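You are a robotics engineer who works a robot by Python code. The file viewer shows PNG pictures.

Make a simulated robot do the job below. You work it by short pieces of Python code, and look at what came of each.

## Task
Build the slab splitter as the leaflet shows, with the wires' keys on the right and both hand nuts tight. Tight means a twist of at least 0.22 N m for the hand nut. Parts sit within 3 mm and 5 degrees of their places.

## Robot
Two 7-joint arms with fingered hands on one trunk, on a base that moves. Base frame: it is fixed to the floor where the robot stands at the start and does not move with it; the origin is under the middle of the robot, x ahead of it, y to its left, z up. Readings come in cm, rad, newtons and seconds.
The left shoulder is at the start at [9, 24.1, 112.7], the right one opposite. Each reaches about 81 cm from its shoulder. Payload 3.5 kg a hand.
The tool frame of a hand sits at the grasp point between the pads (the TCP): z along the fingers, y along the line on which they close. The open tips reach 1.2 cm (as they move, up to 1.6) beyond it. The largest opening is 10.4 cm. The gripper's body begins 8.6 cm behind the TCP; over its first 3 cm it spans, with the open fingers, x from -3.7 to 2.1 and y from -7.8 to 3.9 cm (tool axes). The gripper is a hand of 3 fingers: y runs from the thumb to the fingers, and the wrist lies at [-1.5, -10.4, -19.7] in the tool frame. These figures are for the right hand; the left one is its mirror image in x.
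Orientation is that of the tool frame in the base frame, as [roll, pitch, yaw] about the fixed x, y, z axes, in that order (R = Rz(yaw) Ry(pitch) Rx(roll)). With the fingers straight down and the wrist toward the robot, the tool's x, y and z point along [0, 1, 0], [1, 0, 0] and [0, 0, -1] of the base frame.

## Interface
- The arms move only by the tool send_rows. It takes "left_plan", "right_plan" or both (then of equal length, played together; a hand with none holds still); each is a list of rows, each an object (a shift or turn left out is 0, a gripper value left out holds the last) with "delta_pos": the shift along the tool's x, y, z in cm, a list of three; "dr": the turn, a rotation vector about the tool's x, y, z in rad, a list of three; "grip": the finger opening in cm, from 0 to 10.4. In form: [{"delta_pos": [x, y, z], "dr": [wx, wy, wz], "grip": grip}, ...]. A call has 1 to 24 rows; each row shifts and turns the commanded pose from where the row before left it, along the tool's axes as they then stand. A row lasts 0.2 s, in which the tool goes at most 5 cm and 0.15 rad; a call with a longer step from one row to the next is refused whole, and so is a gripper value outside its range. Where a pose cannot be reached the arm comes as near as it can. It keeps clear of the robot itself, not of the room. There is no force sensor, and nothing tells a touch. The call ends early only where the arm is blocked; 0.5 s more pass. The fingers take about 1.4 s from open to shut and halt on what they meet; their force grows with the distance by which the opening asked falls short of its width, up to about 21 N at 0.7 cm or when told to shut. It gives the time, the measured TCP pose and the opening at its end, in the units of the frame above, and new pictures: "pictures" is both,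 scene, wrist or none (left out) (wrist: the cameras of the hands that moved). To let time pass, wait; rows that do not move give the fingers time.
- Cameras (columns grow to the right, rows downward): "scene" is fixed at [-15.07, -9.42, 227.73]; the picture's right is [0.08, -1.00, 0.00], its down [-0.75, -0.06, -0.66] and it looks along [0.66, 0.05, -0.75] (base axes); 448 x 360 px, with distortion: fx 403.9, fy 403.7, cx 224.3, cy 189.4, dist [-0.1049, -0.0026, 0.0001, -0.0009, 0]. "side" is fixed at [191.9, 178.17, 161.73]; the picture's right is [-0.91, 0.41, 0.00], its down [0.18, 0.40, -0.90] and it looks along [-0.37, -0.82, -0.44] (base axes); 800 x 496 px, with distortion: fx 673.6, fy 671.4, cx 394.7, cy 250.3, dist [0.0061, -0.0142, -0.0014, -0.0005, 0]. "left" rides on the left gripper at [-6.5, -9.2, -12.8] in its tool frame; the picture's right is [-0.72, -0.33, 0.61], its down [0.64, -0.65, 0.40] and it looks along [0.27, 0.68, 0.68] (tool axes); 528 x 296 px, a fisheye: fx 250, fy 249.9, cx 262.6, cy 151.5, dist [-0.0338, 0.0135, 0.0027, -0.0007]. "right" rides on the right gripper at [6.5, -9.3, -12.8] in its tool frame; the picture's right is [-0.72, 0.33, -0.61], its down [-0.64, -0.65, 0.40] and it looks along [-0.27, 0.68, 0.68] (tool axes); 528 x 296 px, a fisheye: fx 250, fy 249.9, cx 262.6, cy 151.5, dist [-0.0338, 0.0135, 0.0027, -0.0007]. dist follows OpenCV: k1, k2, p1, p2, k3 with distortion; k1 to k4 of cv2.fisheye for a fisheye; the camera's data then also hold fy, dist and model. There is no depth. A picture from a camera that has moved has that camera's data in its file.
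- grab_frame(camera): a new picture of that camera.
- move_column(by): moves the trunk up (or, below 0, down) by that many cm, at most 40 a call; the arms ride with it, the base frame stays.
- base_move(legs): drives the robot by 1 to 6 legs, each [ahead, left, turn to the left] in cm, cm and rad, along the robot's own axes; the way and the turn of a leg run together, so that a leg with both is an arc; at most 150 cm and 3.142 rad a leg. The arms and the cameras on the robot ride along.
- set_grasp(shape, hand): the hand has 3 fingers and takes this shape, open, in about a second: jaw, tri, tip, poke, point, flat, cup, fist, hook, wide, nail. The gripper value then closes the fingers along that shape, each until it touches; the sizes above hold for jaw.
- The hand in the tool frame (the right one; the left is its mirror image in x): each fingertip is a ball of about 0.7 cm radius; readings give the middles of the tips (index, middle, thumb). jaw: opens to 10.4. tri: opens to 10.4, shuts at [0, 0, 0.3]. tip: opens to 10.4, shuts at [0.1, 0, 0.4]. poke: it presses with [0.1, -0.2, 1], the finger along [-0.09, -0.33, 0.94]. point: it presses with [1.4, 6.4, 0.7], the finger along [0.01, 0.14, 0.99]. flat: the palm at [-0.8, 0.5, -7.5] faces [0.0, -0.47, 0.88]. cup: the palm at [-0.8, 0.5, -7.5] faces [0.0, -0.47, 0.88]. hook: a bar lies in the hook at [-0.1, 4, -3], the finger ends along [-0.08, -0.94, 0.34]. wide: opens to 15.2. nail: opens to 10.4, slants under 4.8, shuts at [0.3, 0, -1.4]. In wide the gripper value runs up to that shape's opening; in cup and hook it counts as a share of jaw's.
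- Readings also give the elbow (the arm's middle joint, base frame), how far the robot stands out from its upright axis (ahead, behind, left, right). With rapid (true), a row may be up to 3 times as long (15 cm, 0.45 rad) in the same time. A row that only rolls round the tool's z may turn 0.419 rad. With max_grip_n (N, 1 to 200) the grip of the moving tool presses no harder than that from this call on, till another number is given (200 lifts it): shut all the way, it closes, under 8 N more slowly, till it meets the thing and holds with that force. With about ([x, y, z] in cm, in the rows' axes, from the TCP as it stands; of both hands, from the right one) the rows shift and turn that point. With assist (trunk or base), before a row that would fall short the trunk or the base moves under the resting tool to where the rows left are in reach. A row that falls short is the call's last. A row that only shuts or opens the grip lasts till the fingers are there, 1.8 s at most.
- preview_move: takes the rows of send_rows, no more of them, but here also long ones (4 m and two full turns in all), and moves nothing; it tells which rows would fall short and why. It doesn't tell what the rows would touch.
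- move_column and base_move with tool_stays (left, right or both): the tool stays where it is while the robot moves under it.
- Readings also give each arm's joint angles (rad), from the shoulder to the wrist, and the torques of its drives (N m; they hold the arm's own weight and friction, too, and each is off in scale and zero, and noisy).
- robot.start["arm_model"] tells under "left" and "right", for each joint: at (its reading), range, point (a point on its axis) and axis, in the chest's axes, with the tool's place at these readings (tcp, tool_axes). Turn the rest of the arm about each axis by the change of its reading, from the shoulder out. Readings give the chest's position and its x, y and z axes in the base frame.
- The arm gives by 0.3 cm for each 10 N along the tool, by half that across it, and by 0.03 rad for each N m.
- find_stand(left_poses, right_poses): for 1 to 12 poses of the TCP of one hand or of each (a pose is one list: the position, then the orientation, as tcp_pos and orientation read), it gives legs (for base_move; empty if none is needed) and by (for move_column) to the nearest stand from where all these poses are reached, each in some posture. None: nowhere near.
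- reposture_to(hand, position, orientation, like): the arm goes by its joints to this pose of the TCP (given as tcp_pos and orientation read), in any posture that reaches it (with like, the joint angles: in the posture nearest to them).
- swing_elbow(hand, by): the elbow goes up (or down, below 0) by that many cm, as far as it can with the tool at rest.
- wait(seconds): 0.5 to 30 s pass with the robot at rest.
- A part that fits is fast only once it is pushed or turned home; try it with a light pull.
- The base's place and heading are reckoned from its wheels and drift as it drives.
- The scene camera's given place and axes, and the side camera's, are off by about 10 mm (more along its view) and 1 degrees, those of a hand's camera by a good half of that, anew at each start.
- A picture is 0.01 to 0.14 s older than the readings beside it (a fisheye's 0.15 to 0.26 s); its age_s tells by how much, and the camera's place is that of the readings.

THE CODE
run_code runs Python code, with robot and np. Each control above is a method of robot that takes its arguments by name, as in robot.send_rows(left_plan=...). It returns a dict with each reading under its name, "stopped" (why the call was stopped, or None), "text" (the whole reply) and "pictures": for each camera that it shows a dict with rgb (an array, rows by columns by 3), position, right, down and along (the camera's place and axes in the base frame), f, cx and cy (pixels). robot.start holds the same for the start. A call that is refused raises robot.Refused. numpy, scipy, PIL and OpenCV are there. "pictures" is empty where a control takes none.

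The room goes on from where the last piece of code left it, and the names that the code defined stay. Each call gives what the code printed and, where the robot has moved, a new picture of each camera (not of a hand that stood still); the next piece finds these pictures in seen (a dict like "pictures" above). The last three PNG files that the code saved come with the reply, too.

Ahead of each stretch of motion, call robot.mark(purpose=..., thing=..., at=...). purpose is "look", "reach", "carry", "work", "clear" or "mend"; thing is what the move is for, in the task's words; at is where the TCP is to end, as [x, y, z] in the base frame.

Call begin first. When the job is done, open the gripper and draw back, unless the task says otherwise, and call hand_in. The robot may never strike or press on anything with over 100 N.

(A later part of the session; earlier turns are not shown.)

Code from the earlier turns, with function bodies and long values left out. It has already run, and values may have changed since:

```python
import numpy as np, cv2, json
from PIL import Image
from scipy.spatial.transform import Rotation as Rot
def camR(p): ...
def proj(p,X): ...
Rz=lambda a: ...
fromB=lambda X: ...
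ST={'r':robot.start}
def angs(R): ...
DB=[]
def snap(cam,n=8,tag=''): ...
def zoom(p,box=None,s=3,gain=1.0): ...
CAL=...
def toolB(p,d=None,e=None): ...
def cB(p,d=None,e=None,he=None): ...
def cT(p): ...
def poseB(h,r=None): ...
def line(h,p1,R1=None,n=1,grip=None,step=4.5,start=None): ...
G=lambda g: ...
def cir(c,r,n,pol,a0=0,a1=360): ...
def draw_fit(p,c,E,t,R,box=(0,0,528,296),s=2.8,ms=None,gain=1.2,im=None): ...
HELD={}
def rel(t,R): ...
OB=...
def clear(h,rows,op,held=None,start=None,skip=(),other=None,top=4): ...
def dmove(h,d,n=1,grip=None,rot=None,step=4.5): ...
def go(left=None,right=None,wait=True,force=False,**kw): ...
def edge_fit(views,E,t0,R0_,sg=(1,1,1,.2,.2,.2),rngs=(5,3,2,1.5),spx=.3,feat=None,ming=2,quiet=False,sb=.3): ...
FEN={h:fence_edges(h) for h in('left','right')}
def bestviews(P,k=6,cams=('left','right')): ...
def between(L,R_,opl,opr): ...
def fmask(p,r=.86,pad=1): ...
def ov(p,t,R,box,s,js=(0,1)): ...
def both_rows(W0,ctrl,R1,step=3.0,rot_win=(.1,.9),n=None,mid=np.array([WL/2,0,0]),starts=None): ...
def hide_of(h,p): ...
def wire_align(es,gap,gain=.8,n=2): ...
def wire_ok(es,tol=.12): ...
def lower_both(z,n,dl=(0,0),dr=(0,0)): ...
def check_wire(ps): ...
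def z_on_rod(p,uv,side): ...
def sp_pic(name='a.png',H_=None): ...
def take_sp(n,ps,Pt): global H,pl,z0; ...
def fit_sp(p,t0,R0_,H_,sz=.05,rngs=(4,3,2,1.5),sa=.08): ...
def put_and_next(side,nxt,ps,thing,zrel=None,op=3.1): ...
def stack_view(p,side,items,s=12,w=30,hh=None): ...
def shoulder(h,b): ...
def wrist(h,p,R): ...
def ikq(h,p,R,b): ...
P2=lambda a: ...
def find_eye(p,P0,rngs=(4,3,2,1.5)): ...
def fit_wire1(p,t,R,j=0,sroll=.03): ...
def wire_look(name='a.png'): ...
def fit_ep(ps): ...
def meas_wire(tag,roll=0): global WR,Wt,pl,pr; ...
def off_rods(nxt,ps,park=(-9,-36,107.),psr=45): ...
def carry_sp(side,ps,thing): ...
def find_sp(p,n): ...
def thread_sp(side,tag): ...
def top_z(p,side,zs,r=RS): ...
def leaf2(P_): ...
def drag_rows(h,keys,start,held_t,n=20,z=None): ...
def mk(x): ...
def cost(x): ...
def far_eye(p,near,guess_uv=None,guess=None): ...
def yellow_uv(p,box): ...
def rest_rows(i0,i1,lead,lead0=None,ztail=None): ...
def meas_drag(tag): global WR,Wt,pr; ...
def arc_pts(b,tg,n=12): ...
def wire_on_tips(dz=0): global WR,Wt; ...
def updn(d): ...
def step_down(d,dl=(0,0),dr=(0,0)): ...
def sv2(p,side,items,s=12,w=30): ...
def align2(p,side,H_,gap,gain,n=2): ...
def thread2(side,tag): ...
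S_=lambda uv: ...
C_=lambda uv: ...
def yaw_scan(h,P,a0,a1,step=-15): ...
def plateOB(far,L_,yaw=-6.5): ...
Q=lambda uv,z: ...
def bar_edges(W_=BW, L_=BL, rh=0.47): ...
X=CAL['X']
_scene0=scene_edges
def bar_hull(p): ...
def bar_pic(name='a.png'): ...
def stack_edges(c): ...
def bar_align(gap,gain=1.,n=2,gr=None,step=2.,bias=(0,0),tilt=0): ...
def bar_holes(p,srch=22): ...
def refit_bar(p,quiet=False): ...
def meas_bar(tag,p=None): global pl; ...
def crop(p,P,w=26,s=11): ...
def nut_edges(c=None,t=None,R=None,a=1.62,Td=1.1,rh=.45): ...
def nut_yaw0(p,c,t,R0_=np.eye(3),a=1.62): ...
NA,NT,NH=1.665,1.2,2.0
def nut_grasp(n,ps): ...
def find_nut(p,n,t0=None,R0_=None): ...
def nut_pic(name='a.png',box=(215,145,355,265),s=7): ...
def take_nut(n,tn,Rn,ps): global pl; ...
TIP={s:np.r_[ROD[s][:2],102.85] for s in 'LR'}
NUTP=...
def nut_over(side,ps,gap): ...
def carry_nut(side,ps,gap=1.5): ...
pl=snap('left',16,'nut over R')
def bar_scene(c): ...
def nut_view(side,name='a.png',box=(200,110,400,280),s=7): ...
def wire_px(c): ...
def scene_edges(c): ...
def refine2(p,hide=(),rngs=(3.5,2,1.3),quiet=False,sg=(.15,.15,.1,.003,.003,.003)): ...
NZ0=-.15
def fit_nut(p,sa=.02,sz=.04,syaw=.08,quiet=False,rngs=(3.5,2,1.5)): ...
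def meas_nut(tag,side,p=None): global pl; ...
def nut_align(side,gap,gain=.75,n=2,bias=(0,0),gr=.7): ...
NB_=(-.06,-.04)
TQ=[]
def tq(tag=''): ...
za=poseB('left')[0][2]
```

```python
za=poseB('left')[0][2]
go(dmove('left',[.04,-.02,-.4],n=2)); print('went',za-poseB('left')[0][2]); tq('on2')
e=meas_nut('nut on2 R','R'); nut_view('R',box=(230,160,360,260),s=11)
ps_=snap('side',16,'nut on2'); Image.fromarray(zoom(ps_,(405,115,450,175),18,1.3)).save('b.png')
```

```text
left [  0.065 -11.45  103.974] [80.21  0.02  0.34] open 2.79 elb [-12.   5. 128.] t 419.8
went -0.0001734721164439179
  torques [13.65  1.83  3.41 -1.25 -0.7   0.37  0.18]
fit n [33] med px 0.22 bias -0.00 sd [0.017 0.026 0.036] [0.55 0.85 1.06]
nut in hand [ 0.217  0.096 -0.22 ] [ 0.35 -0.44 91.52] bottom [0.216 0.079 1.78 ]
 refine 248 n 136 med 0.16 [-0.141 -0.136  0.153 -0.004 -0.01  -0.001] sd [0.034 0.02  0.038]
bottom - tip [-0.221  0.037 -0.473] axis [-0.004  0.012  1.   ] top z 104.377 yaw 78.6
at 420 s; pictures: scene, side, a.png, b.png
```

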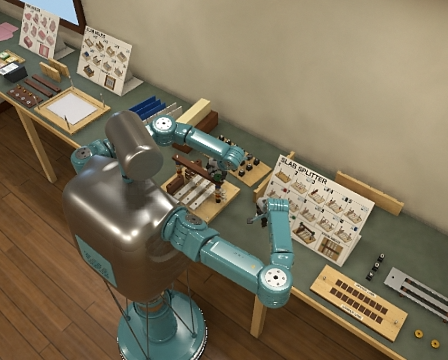

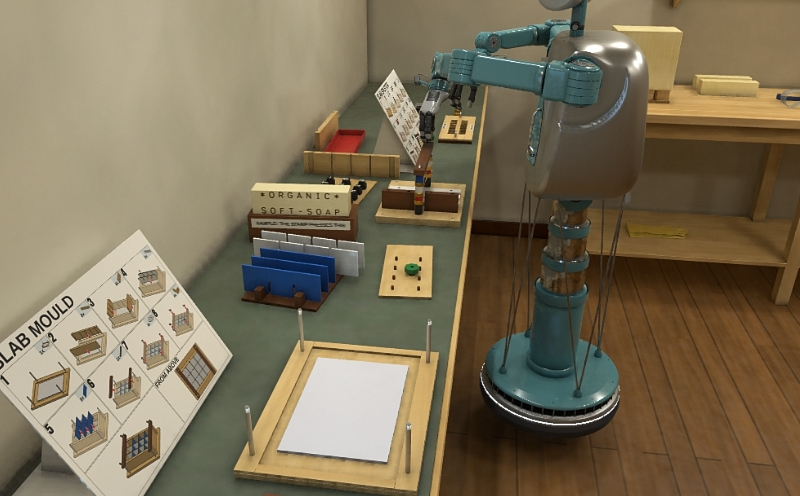

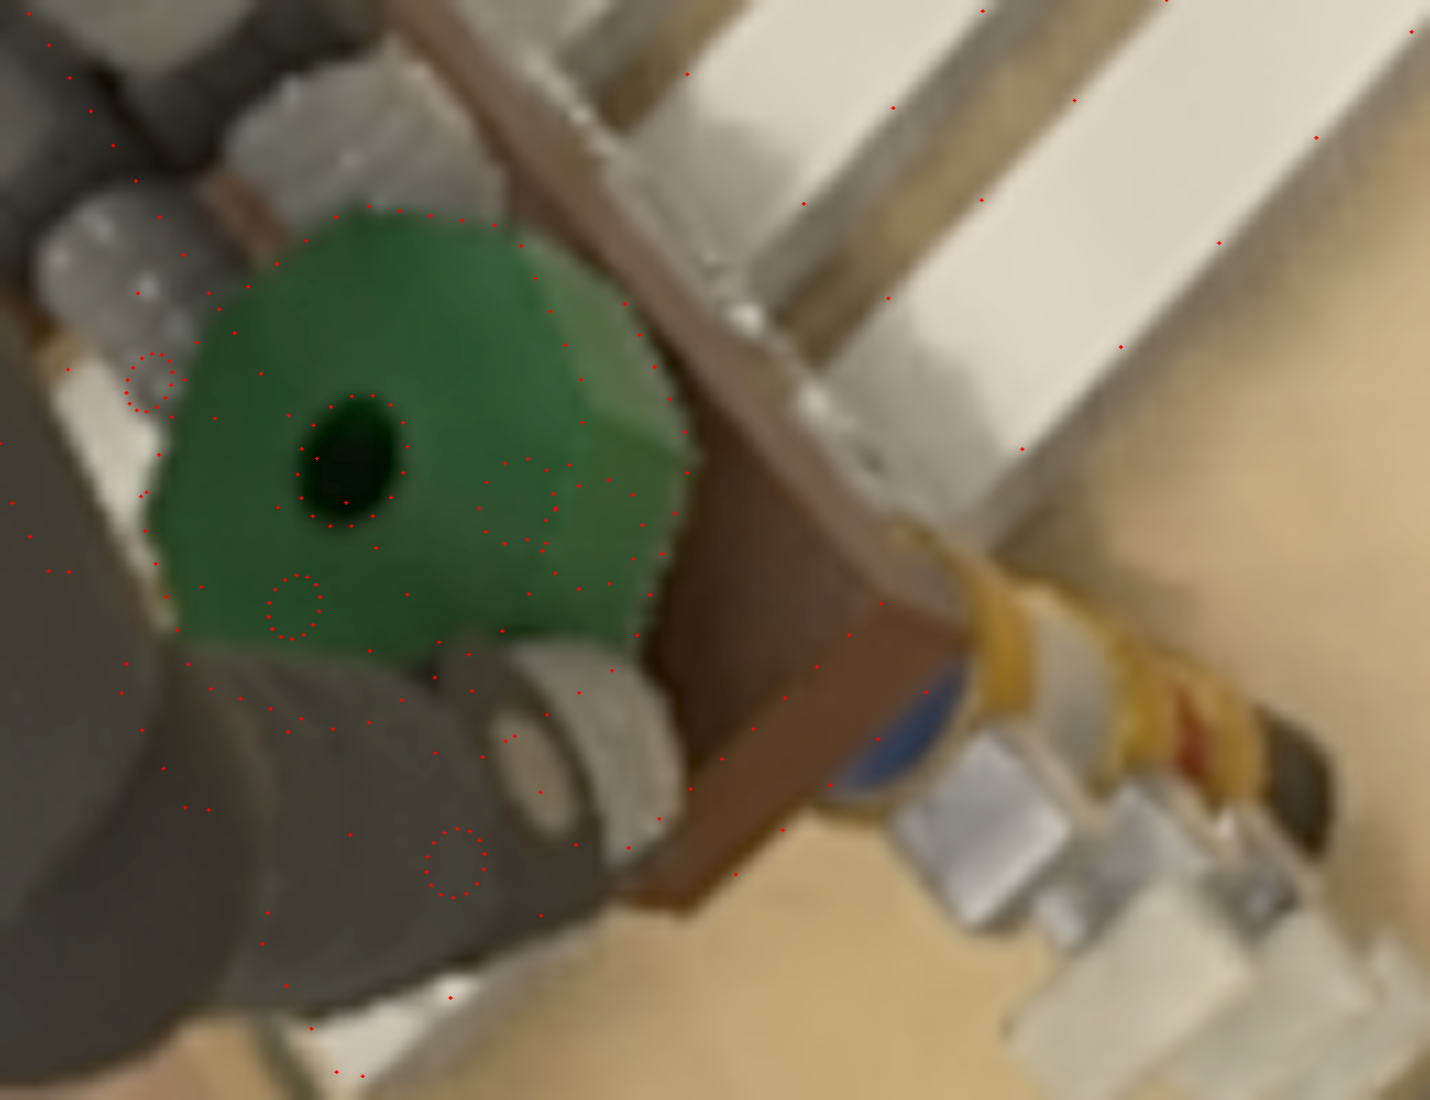

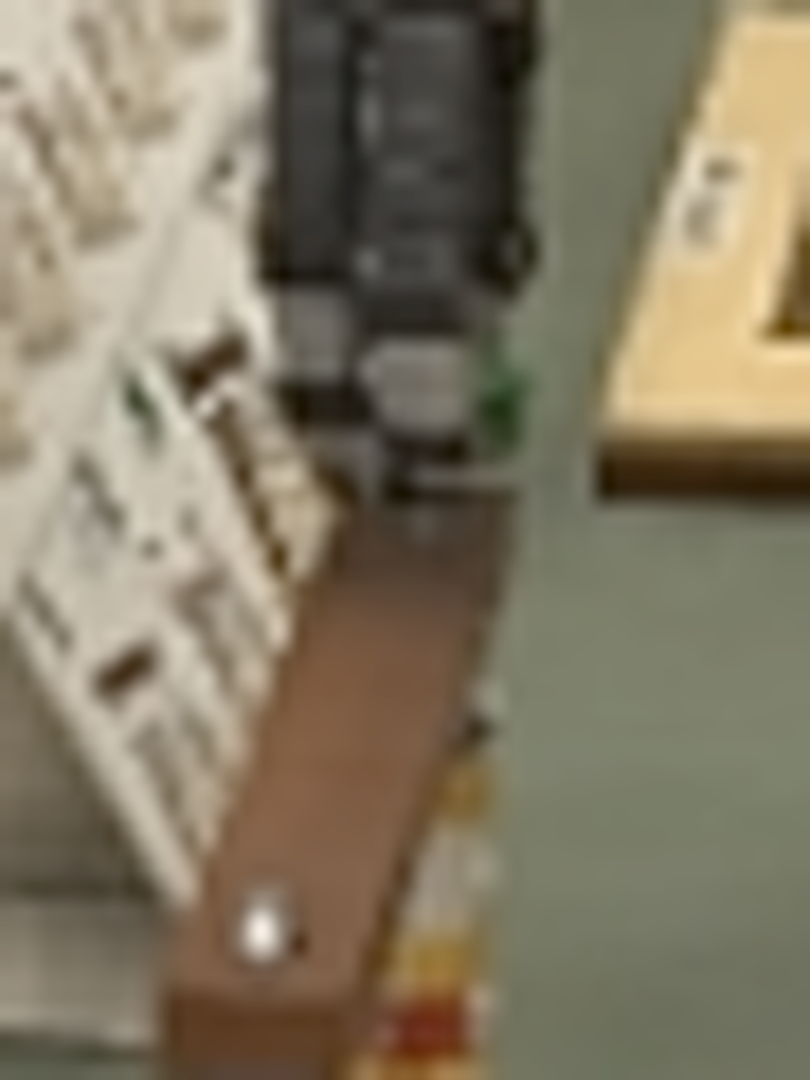

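```python
pr=snap('right',20,'nut on2'); c=cB(pr); print(proj(c,[TIP['R'],TIP['R']+[0,0,1.5]]))
im=zoom(pr,(200,0,270,50),20,1.5); Image.fromarray(im).save('a.png')
for p in [DB[a[1]] for a in bestviews(np.array([-2.5,45.7,87.2]),k=200) if cB(DB[a[1]])['position'][2]<108 and 28<a[0]<60][:6]:
    d=cB(p)['position']-[-2.5,45.7,87.2]; print(p['id'],p['tag'],np.linalg.norm(d).round(1),np.degrees(np.arcsin(d[2]/np.linalg.norm(d))).round(0))
```

```text
[[232.473  14.559]
 [238.127   7.751]]
51 fA home 49.1 20.0
50 fA in 49.7 22.0
49 fA near 50.3 23.0
30 B in 52.6 16.0
29 B near 53.0 18.0
27 B over 53.2 18.0
at 420 s; pictures: a.png
```

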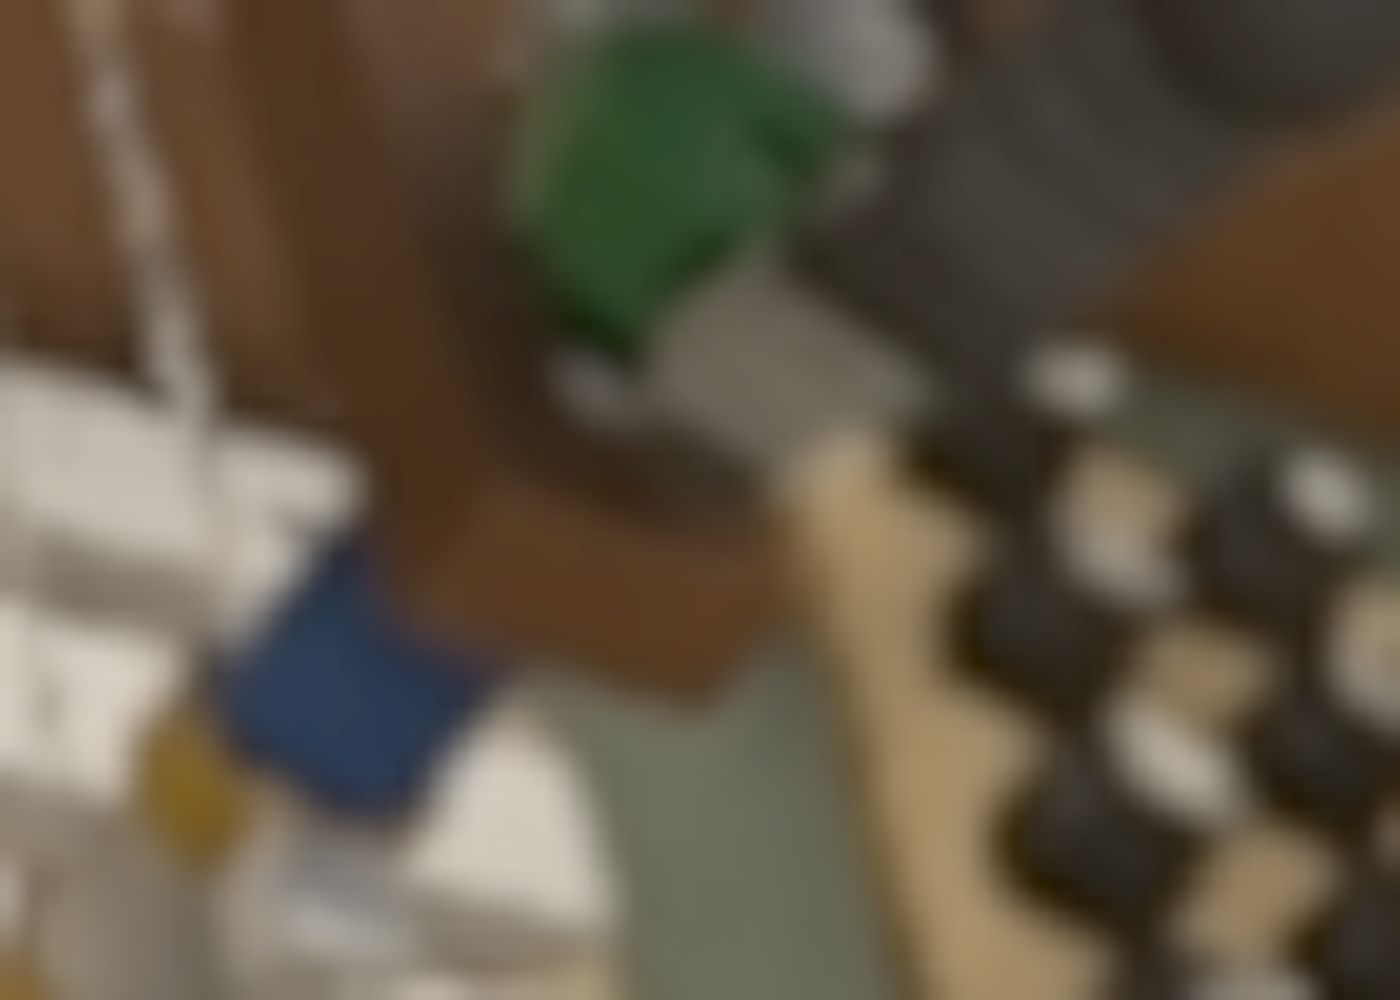

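```python
refine2(pr,rngs=(2.5,1.5,1.2)); c=cB(pr)
P_,R_=toolB(pl); t,R=HELD['left']; tw,Rw=P_+R_@t,R_@R
def overlay_nut(p,tw,Rw,box,s=20,side='R'):
    c=cB(p); d=c['position']-tw; a0=np.degrees(np.arctan2(d[1],d[0]))
    im=draw_fit(p,c,nut_edges(c,tw,Rw,NA,NT,.42),tw,Rw,box=box,s=s,gain=1.6)
    E=cir(tw-[0,0,NH],.9,12,0,a0-90,a0+100)+cir(TIP[side]-[0,0,.97],.4,8,0,a0-90,a0+100)+bar_scene(c)
    for u in proj(c,np.array([e[0] for e in E])): cv2.circle(im,tuple((((u-box[:2]+.5)*s-.5)*16).astype(int).tolist()),40,(0,255,255),-1,cv2.LINE_AA,4)
    return im
Image.fromarray(overlay_nut(pr,tw,Rw,(205,0,265,45),22)).save('a.png')
Image.fromarray(np.hstack([crop(DB[i],np.array([-2.5,45.7,87.6]),16,16) for i in(30,29,51)])).save('b.png')
```

```text
refine 250 n 182 med 0.14 [-0.027 -0.043 -0.087  0.001  0.002  0.001] sd [0.066 0.049 0.045]
at 420 s; pictures: a.png, b.png
```

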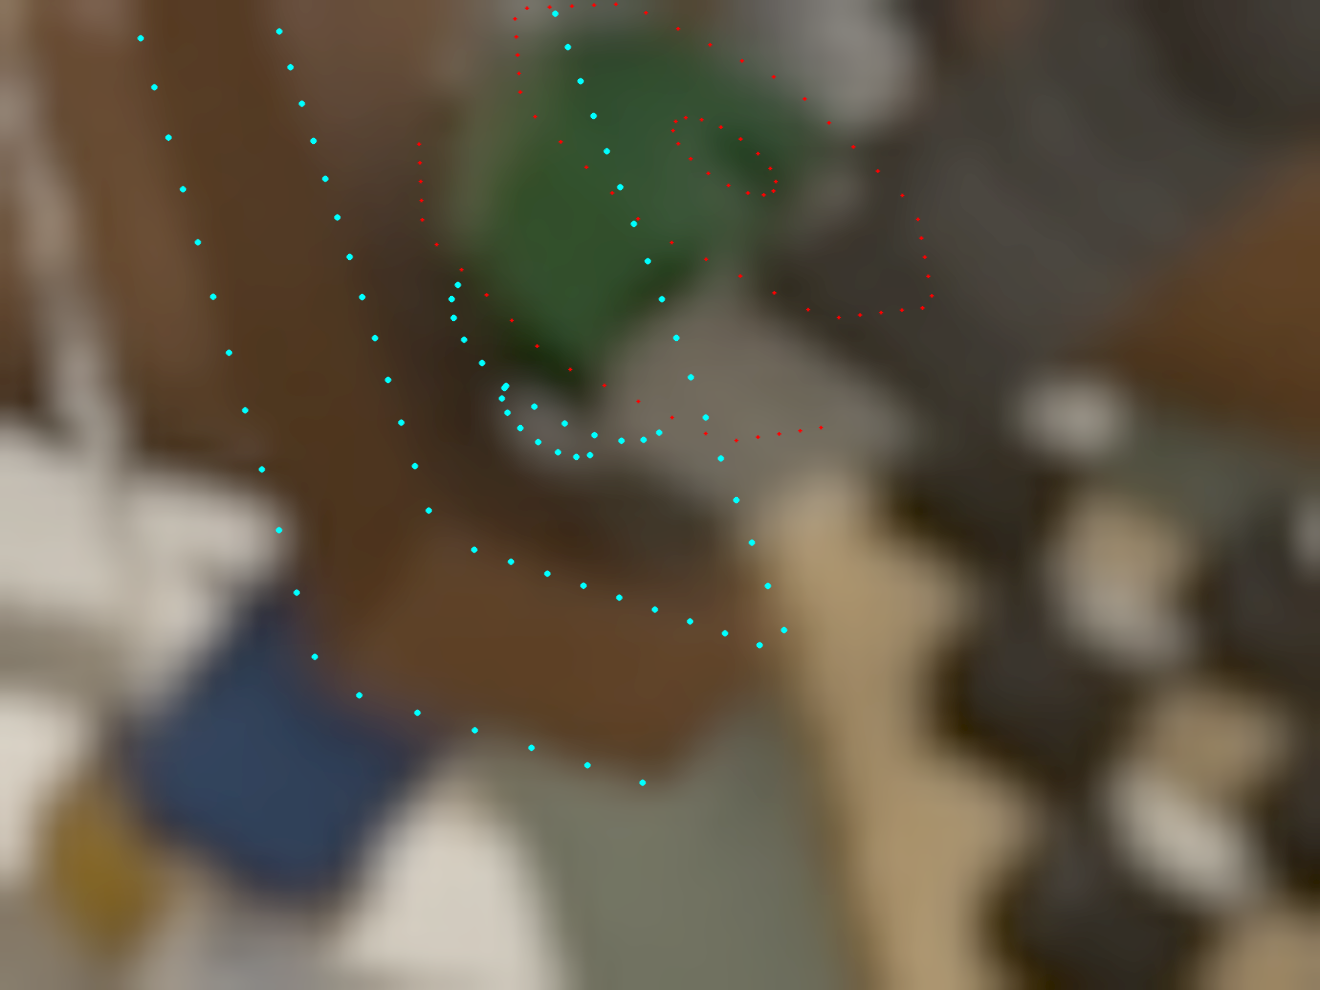

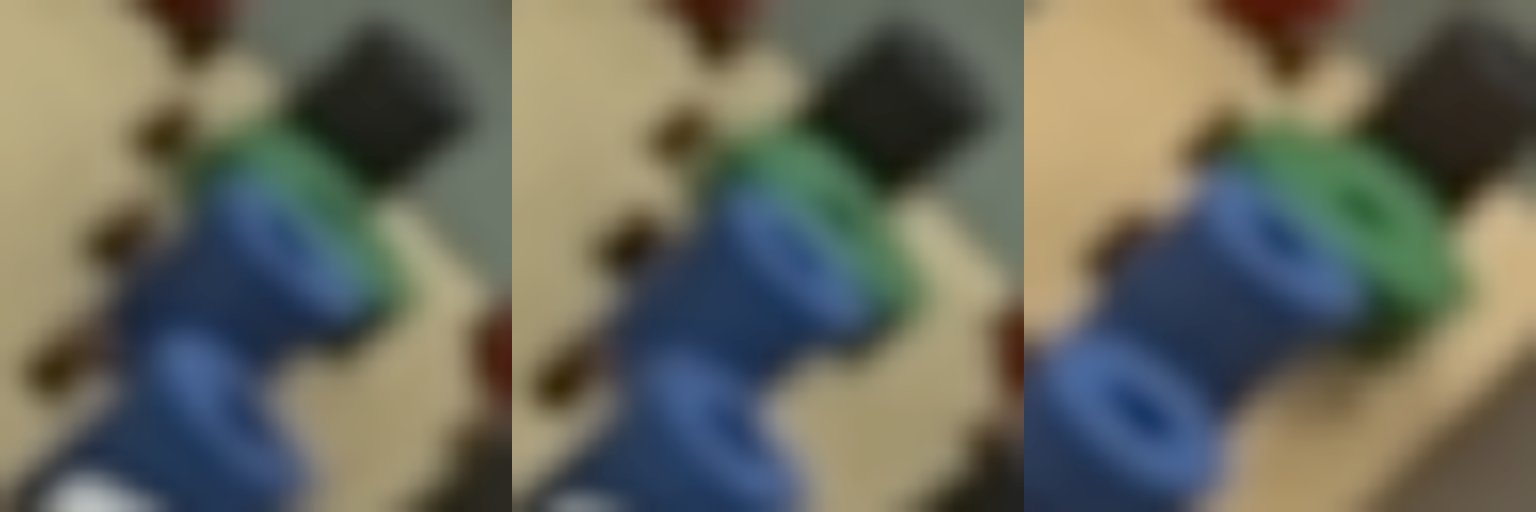

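```python
def turn_rows(deg,dz=0.,piv=None,step=.145,shift=(0,0)):
    """clockwise (seen from above) about the nut's axis, sinking dz"""
    piv=np.r_[HELD['left'][0][:2] if piv is None else piv,0]; n=int(np.ceil(abs(np.radians(deg))/step)); a=np.radians(deg)/n; Q=Rot.from_rotvec([0,0,a]).as_matrix(); R=poseB('left')[1]; rows=[]
    for i in range(n):
        d=piv-Q@piv+[0,0,dz/n]+R.T@np.array([*shift,0])/n; rows.append({'delta_pos':[float(x) for x in d],'dr':[0,0,float(a)]}); R=R@Q
    return rows
robot.mark(purpose='work',thing='hand nut',at=list(fromB(TIP['R']+[0,0,.7])))
go(turn_rows(90,0.0)); tq('turn')
e=meas_nut('nut R t1','R'); nut_view('R',box=(220,140,360,260),s=9); print(ST['r']['left_fingertips'])
```

```text
left [  0.029 -11.56  103.923] [-9.46 -0.11 -0.04] open 2.79 elb [-10.  19. 129.] t 422.9
  torques [12.46  1.18  4.39 -0.26  0.08  0.05  0.01]
fit n [32] med px 0.17 bias 0.02 sd [0.017 0.026 0.036] [0.58 0.8  1.11]
nut in hand [ 0.112  0.076 -0.204] [-1.38  0.35 93.27] bottom [0.089 0.114 1.795]
 refine 251 n 60 med 0.23 [-0.052  0.14   0.159 -0.011 -0.004 -0.005] sd [0.028 0.017 0.045]
bottom - tip [ 0.099  0.21  -0.498] axis [-0.018  0.026  1.   ] top z 104.351 yaw -13.0
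[[-0.59, 1.97, 0.36], [1.0, 1.88, 0.31], [-0.1, -2.13, 0.3]]
at 423 s; pictures: scene, left, side, a.png
```

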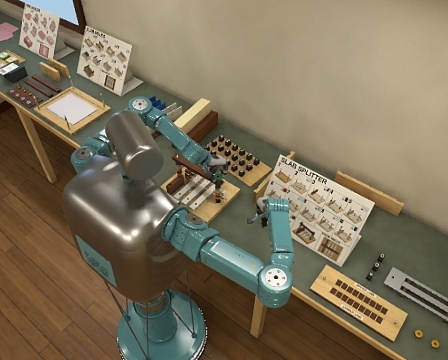

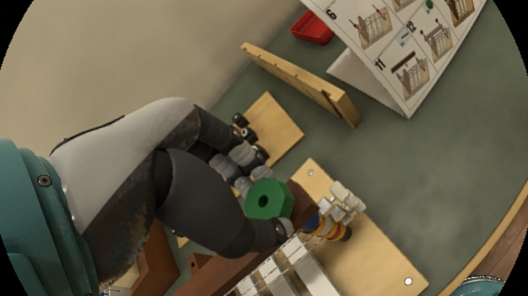

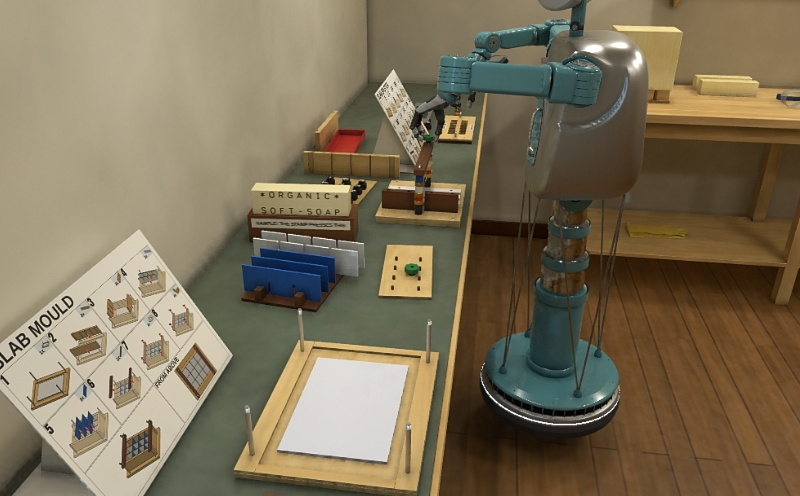

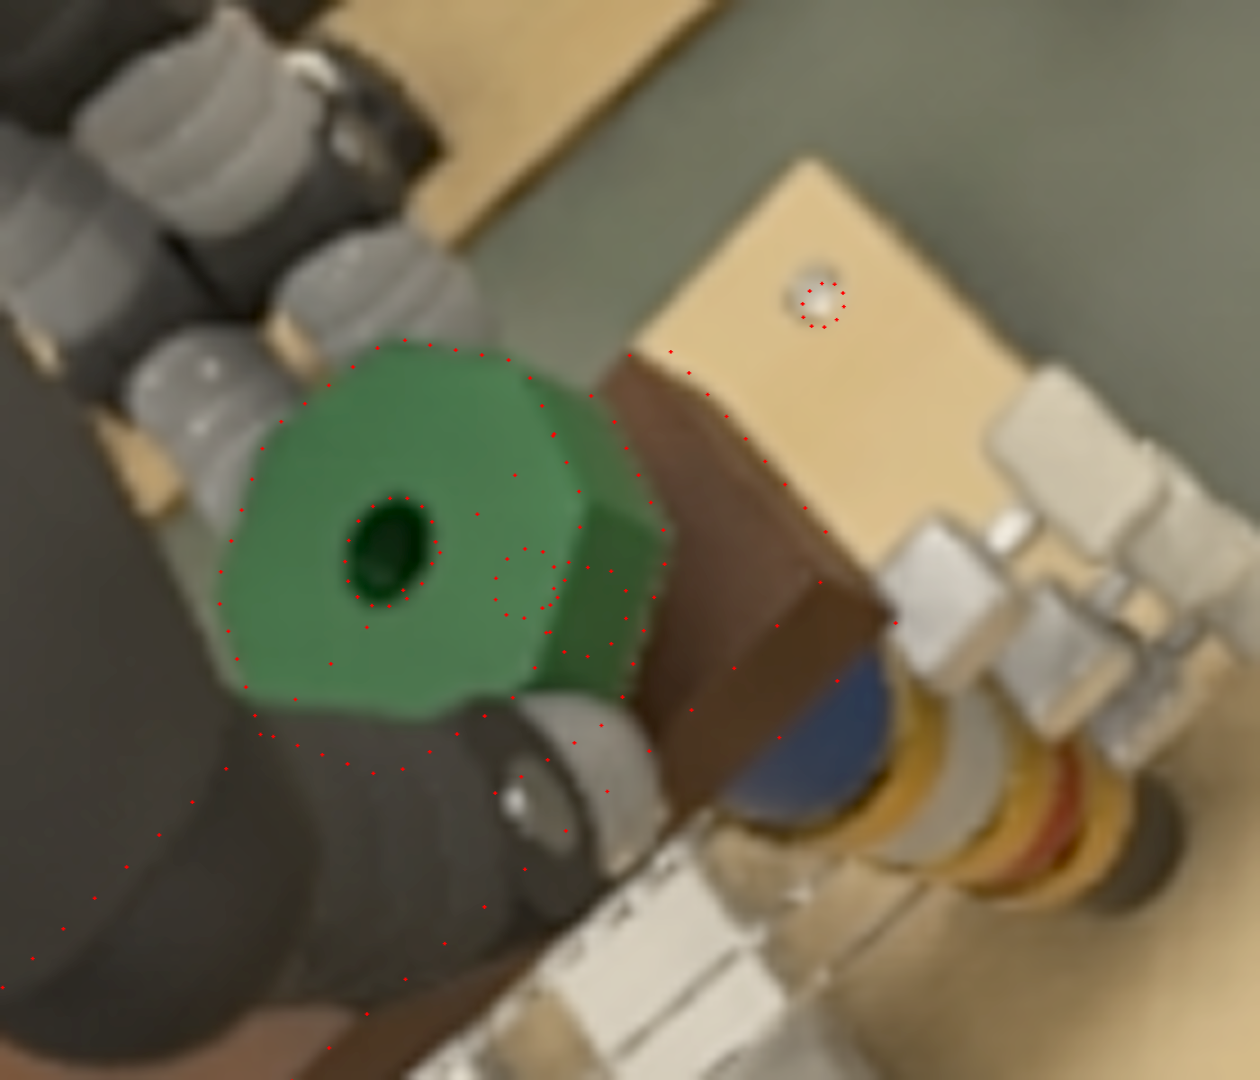

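```python
rows=turn_rows(180,0.05,piv=(.14,.06)); print(len(rows),clear('left',rows,2.8,skip=('bar','rodR','stackR')),min(between(rows,[],2.8,3.3)))
go(rows); tq('turn'); print(ST['r']['left_joint angles'])
e=meas_nut('nut R t2','R'); nut_view('R',box=(220,140,360,260),s=9); print(ST['r']['left_fingertips'])
pr=snap('right',20,'nut R t2'); CAL['pic'][pr['id']]=CAL['pic'][250]; P_,R_=toolB(pl); t,R=HELD['left']; Image.fromarray(overlay_nut(pr,P_+R_@t,R_@R,(205,0,265,45),20)).save('b.png')
```

```text
22 [('slatR', (13.66, 11, 2)), ('board', (14.63, 21, 0)), ('slatM', (15.14, 10, 2)), ('mouldside', (15.22, 7, 1))] 17.9
left [ -0.13  -11.44  103.828] [170.54   0.39   0.03] open 2.89 elb [-13.   1. 126.] t 429.0
  torques [14.07  2.16  0.97 -2.03 -0.69 -0.68  0.2 ]
[1.63, -0.4, -1.888, 0.298, 2.206, -2.021, -2.555]
fit n [33] med px 0.25 bias -0.01 sd [0.017 0.026 0.036] [0.57 0.82 1.11]
nut in hand [ 0.191  0.106 -0.229] [-0.43  0.03 94.26] bottom [0.182 0.116 1.771]
 refine 252 n 200 med 0.12 [ 0.153 -0.002  0.051  0.     0.006 -0.001] sd [0.021 0.019 0.03 ]
bottom - tip [-0.091 -0.034 -0.743] axis [ 0.017 -0.006  1.   ] top z 104.107 yaw 166.2
[[-0.59, 1.97, 0.36], [1.0, 1.88, 0.31], [0.01, -2.2, 0.19]]
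at 429 s; pictures: scene, left, side, a.png, b.png
```

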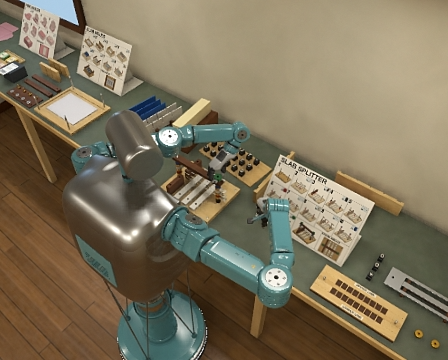

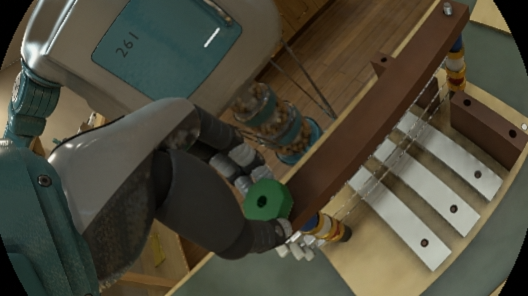

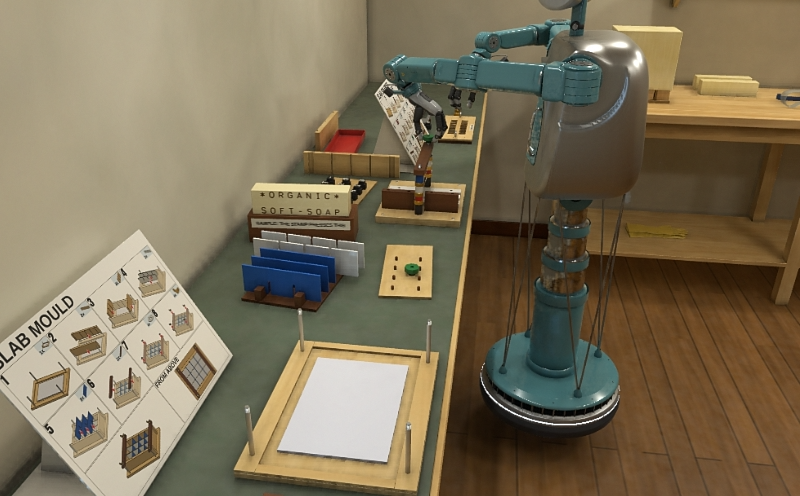

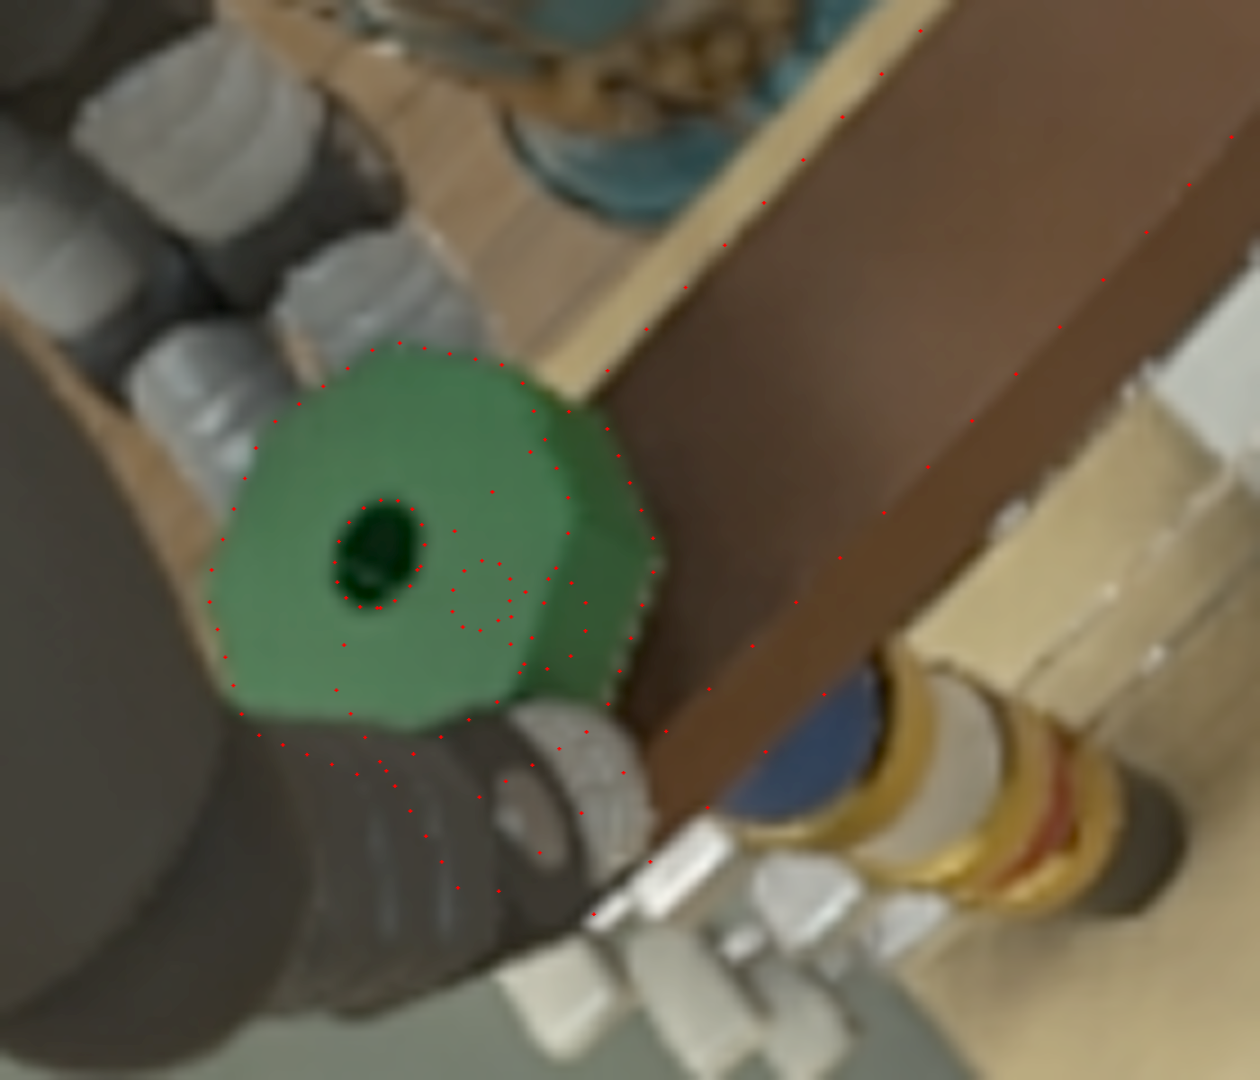

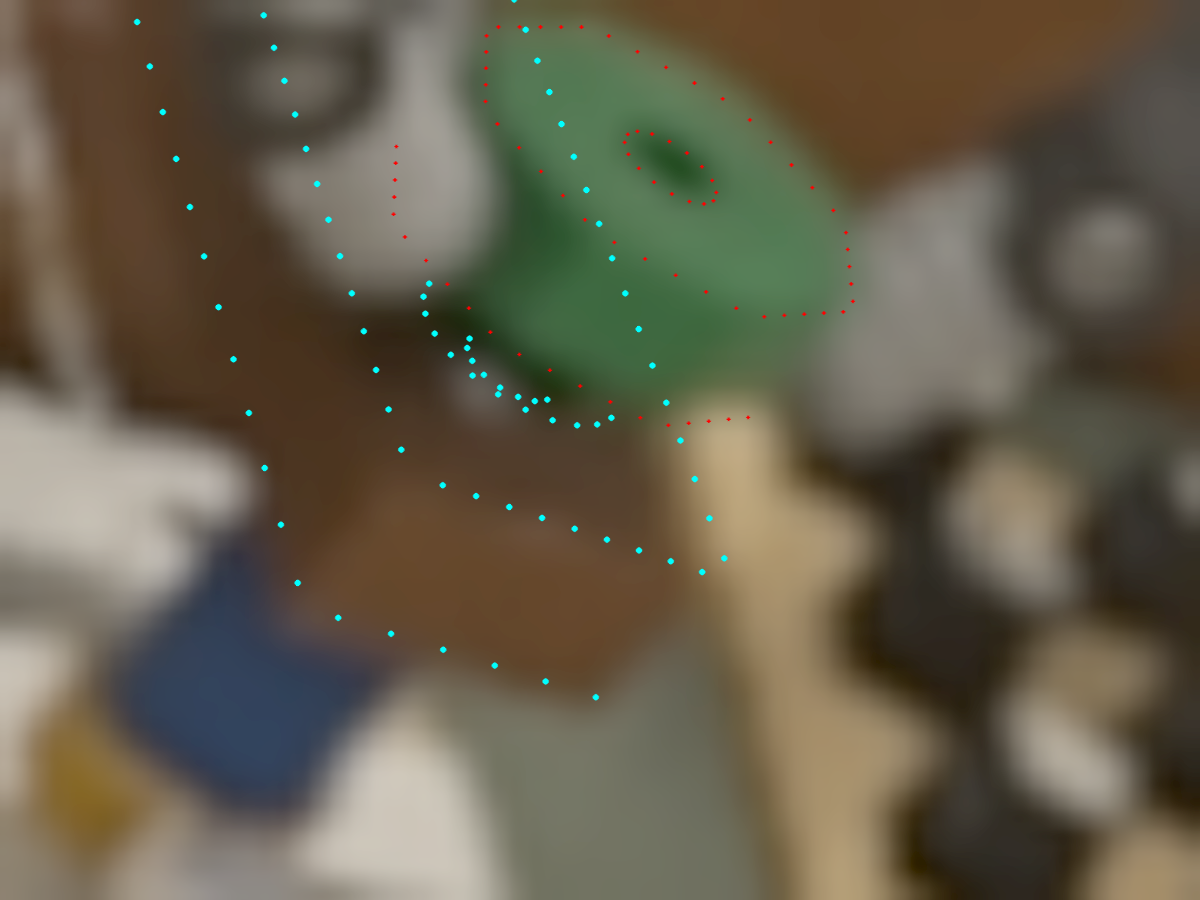

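```python
def psi_now():
    a=angs(poseB('left')[1])[0]; return a-360 if a>125 else a
def swing_back(side,ps,op=5.2,up=.2,corr=(0,0)):
    p,R=poseB('left'); a=np.radians(ps-psi_now()); n=int(np.ceil(a/.38)); rows=[{'delta_pos':[0,0,0],'dr':[0,0,float(-a/n)]} for i in range(n)]
    piv=np.r_[HELD['left'][0][:2],0]; R1=R@Rot.from_rotvec([0,0,-a]).as_matrix(); d=R@piv-R1@np.array([.17,.03,0])+[*corr,up]
    k=n//2; Rk=R@Rot.from_rotvec([0,0,-a*k/n]).as_matrix()
    # the small shift rides on a slower row at the end
    last=.14; rows=[{'delta_pos':[0,0,0],'dr':[0,0,float(-(a-last)/n)]} for i in range(n)]; Rl=R@Rot.from_rotvec([0,0,-(a-last)]).as_matrix()
    rows.append({'delta_pos':[float(x) for x in Rl.T@d],'dr':[0,0,-last]})
    go(G(op)+rows)
def see_nut(tag,side,ztop,yaw0):
    """the nut on its stud, seen between the open fingers; in the robot's own (unrefined) frame"""
    global pl
    pl=snap('left',16,tag); CAL['pic'][pl['id']]=np.zeros(6); P_,R_=toolB(pl); c=cT(pl); t=R_.T@(np.r_[TIP[side][:2],ztop]-P_); R=R_.T@Rz(np.radians(yaw0)); z=t[2]; m=fmask(pl)
    for k in range(2): t,R=edge_fit([(pl,c,m)],nut_edges(c,t,R,NA,NT,.42),np.r_[t[:2],z],R,sg=(.4,.4,.12,.012,.012,.15),rngs=(5,3,1.5) if k==0 else (1.5,1.2),quiet=k==0)
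    HELD['left']=(t,R); Rw=R_@R; y=np.degrees(np.arctan2(Rw[1,0],Rw[0,0])); print('nut in tool',t,'bench',P_+R_@t,'yaw %.1f'%y,'axis',Rw[:,2]); nut_pic(); return P_+R_@t,y
swing_back('R',77)
tn,yn=see_nut('R regrip1','R',104.05,166.2-90)
```

```text
left [  0.057 -11.626 103.723] [76.81  0.02  0.73] open 5.12 elb [-11.   5. 127.] t 434.2
fit n [44] med px 0.14 bias 0.14 sd [0.019 0.029 0.043] [0.43 0.42 0.87]
nut in tool [ 0.094 -0.007 -0.52 ] bench [ -0.013 -11.611 104.32 ] yaw 77.5 axis [0.014 0.016 1.   ]
at 434 s; pictures: scene, left, side, a.png
```

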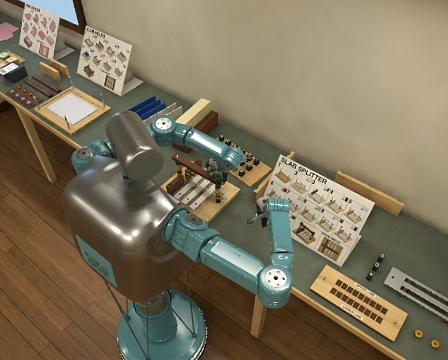

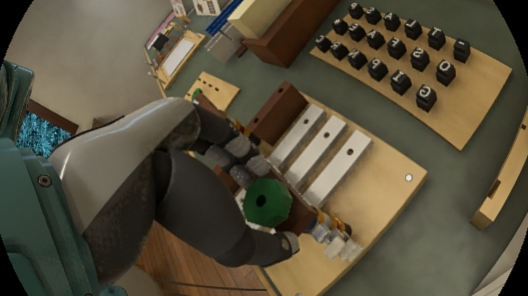

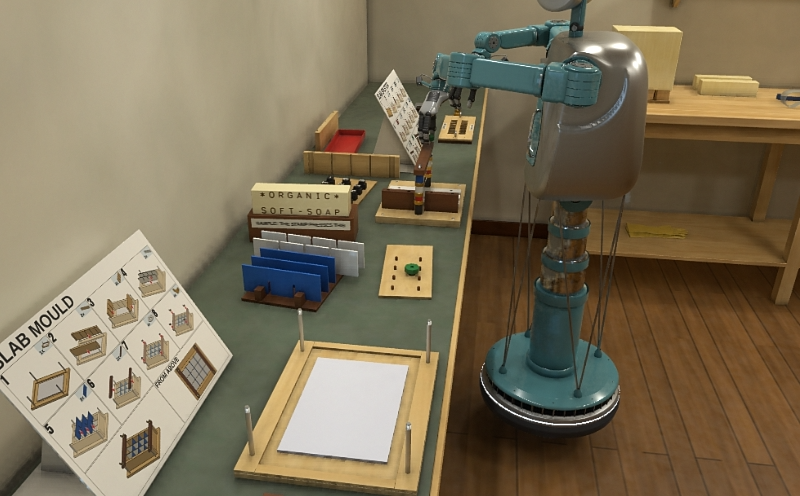

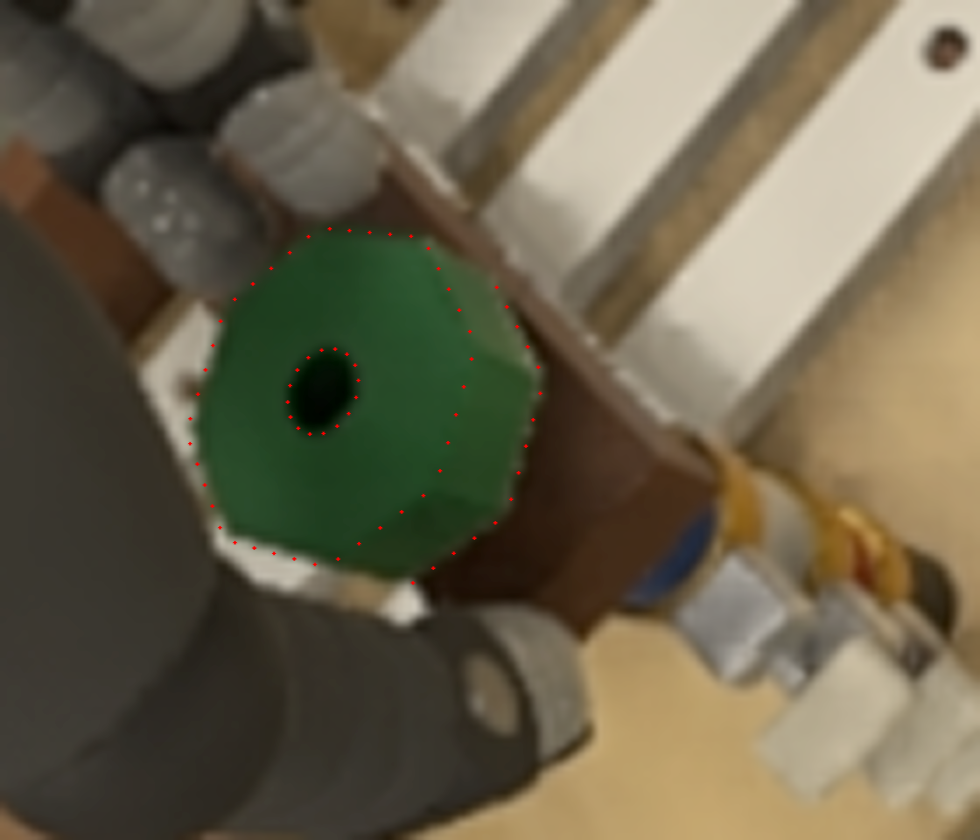

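```python
def hole_px(p,u0,r=3):
    g=cv2.GaussianBlur(p['rgb'][...,1].astype(np.float32),(0,0),.6); x0,y0=int(u0[0])-6,max(int(u0[1])-6,0); G_=cv2.resize(g[y0:y0+13,x0:x0+13],None,fx=10,fy=10,interpolation=cv2.INTER_CUBIC)
    Y,Xg=np.mgrid[:130,:130]; uu,vv=(Xg+.5)/10-.5+x0,(Y+.5)/10-.5+y0; G_[np.hypot(uu-u0[0],vv-u0[1])>r]=1e9; j=np.unravel_index(np.argmin(G_),G_.shape); return np.array([uu[j],vv[j]])
def z_on_axis(p,side,u):
    c=cB(p); zs=np.arange(103,105.5,.005); U=proj(c,np.c_[np.tile(TIP[side][:2],(len(zs),1)),zs]); d=np.linalg.norm(U-u,axis=1); return round(zs[d.argmin()],3),round(d.min(),2)
pr=snap('right',20,'R regrip1'); CAL['pic'][pr['id']]=CAL['pic'][250]
for p in(DB[250],DB[253],pr):
    u=hole_px(p,(238.2,7.5),2); print(p['id'],p['tag'],u,z_on_axis(p,'R',u))
Image.fromarray(np.hstack([zoom(p,(218,0,256,32),14,1.6) for p in(DB[250],DB[253],pr)])).save('a.png')
```

```text
250 nut on2 [239.35   7.45] (np.float64(104.42), np.float64(0.55))
253 nut R t2 [238.35   7.75] (np.float64(104.125), np.float64(0.02))
255 R regrip1 [238.35   7.25] (np.float64(104.245), np.float64(0.27))
at 434 s; pictures: a.png
```

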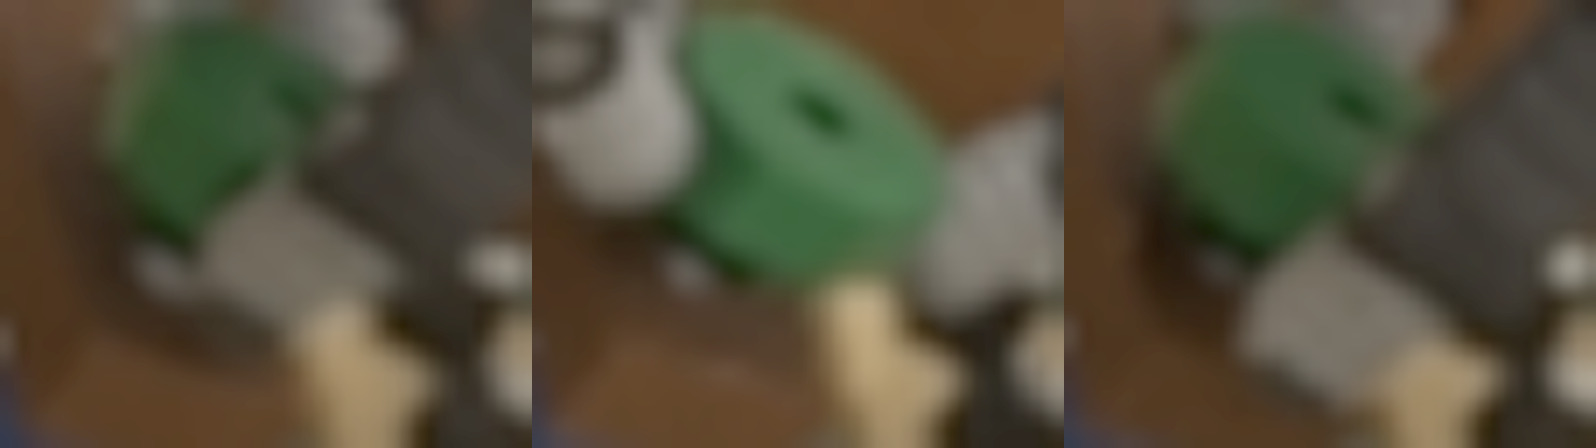

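```python
def regrip(force=15,zt=-.25):
    t,R=HELD['left']; d=t-[.17,.03,zt]; a=rel(t,R)[1][2]; a=(a+22.5)%45-22.5
    global NZ0
    go([{'delta_pos':[float(x) for x in d],'dr':[0,0,float(np.radians(a)*.8)]}]+G(0),max_grip_n=force,wait=False); HELD['left']=(np.array([.17,.03,zt]),Rot.from_rotvec([0,0,-np.radians(a)*.8]).as_matrix()@R); NZ0=zt; print('shift',d,'turn',a)
def watch(tag,side):
    global pl
    tq(tag); pl=snap('left',12,tag); CAL['pic'][pl['id']]=np.zeros(6); t,R=fit_nut(pl,syaw=.15,sz=.06,quiet=True,rngs=(5,3,1.5)); P_,R_=toolB(pl); Rw=R_@R
    print('  n',len(edge_fit.r),'med %.2f'%np.median(np.abs(edge_fit.r)),'hand yaw %.1f'%psi_now(),'nut yaw %.1f'%np.degrees(np.arctan2(Rw[1,0],Rw[0,0])),'top %.3f'%(P_+R_@t)[2],ST['r']['left_fingertips'],ST['r']['left_opening']); nut_pic()
print(rel(*HELD['left']))
regrip(); go(turn_rows(125,.12,piv=(.15,.06))); watch('R s2a','R')
```

```text
(array([ 0.094, -0.007, -0.52 ]), array([ 0.74, -0.98, 89.29]))
left [  0.087 -11.669 104.004] [77.38 -0.    0.66] open 2.93 elb [-11.   5. 128.] t 436.0
shift [-0.076 -0.037 -0.27 ] turn -0.7099999999999937
left [ -0.074 -11.721 104.089] [-47.59  -0.28  -0.29] open 2.83 elb [-11.  24. 129.] t 440.2
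  torques [14.21  0.41  5.29 -0.66 -0.18  0.08  0.14]
nut in hand [ 0.115  0.021 -0.269] [-0.21 -0.03 93.92] bottom [0.11  0.024 1.731]
  n 34 med 0.10 hand yaw -47.6 nut yaw -51.5 top 104.296 [[-0.71, 2.18, 0.42], [1.05, 2.02, 0.4], [-0.04, -2.23, 0.34]] 2.83
at 440 s; pictures: scene, left, side, a.png
```

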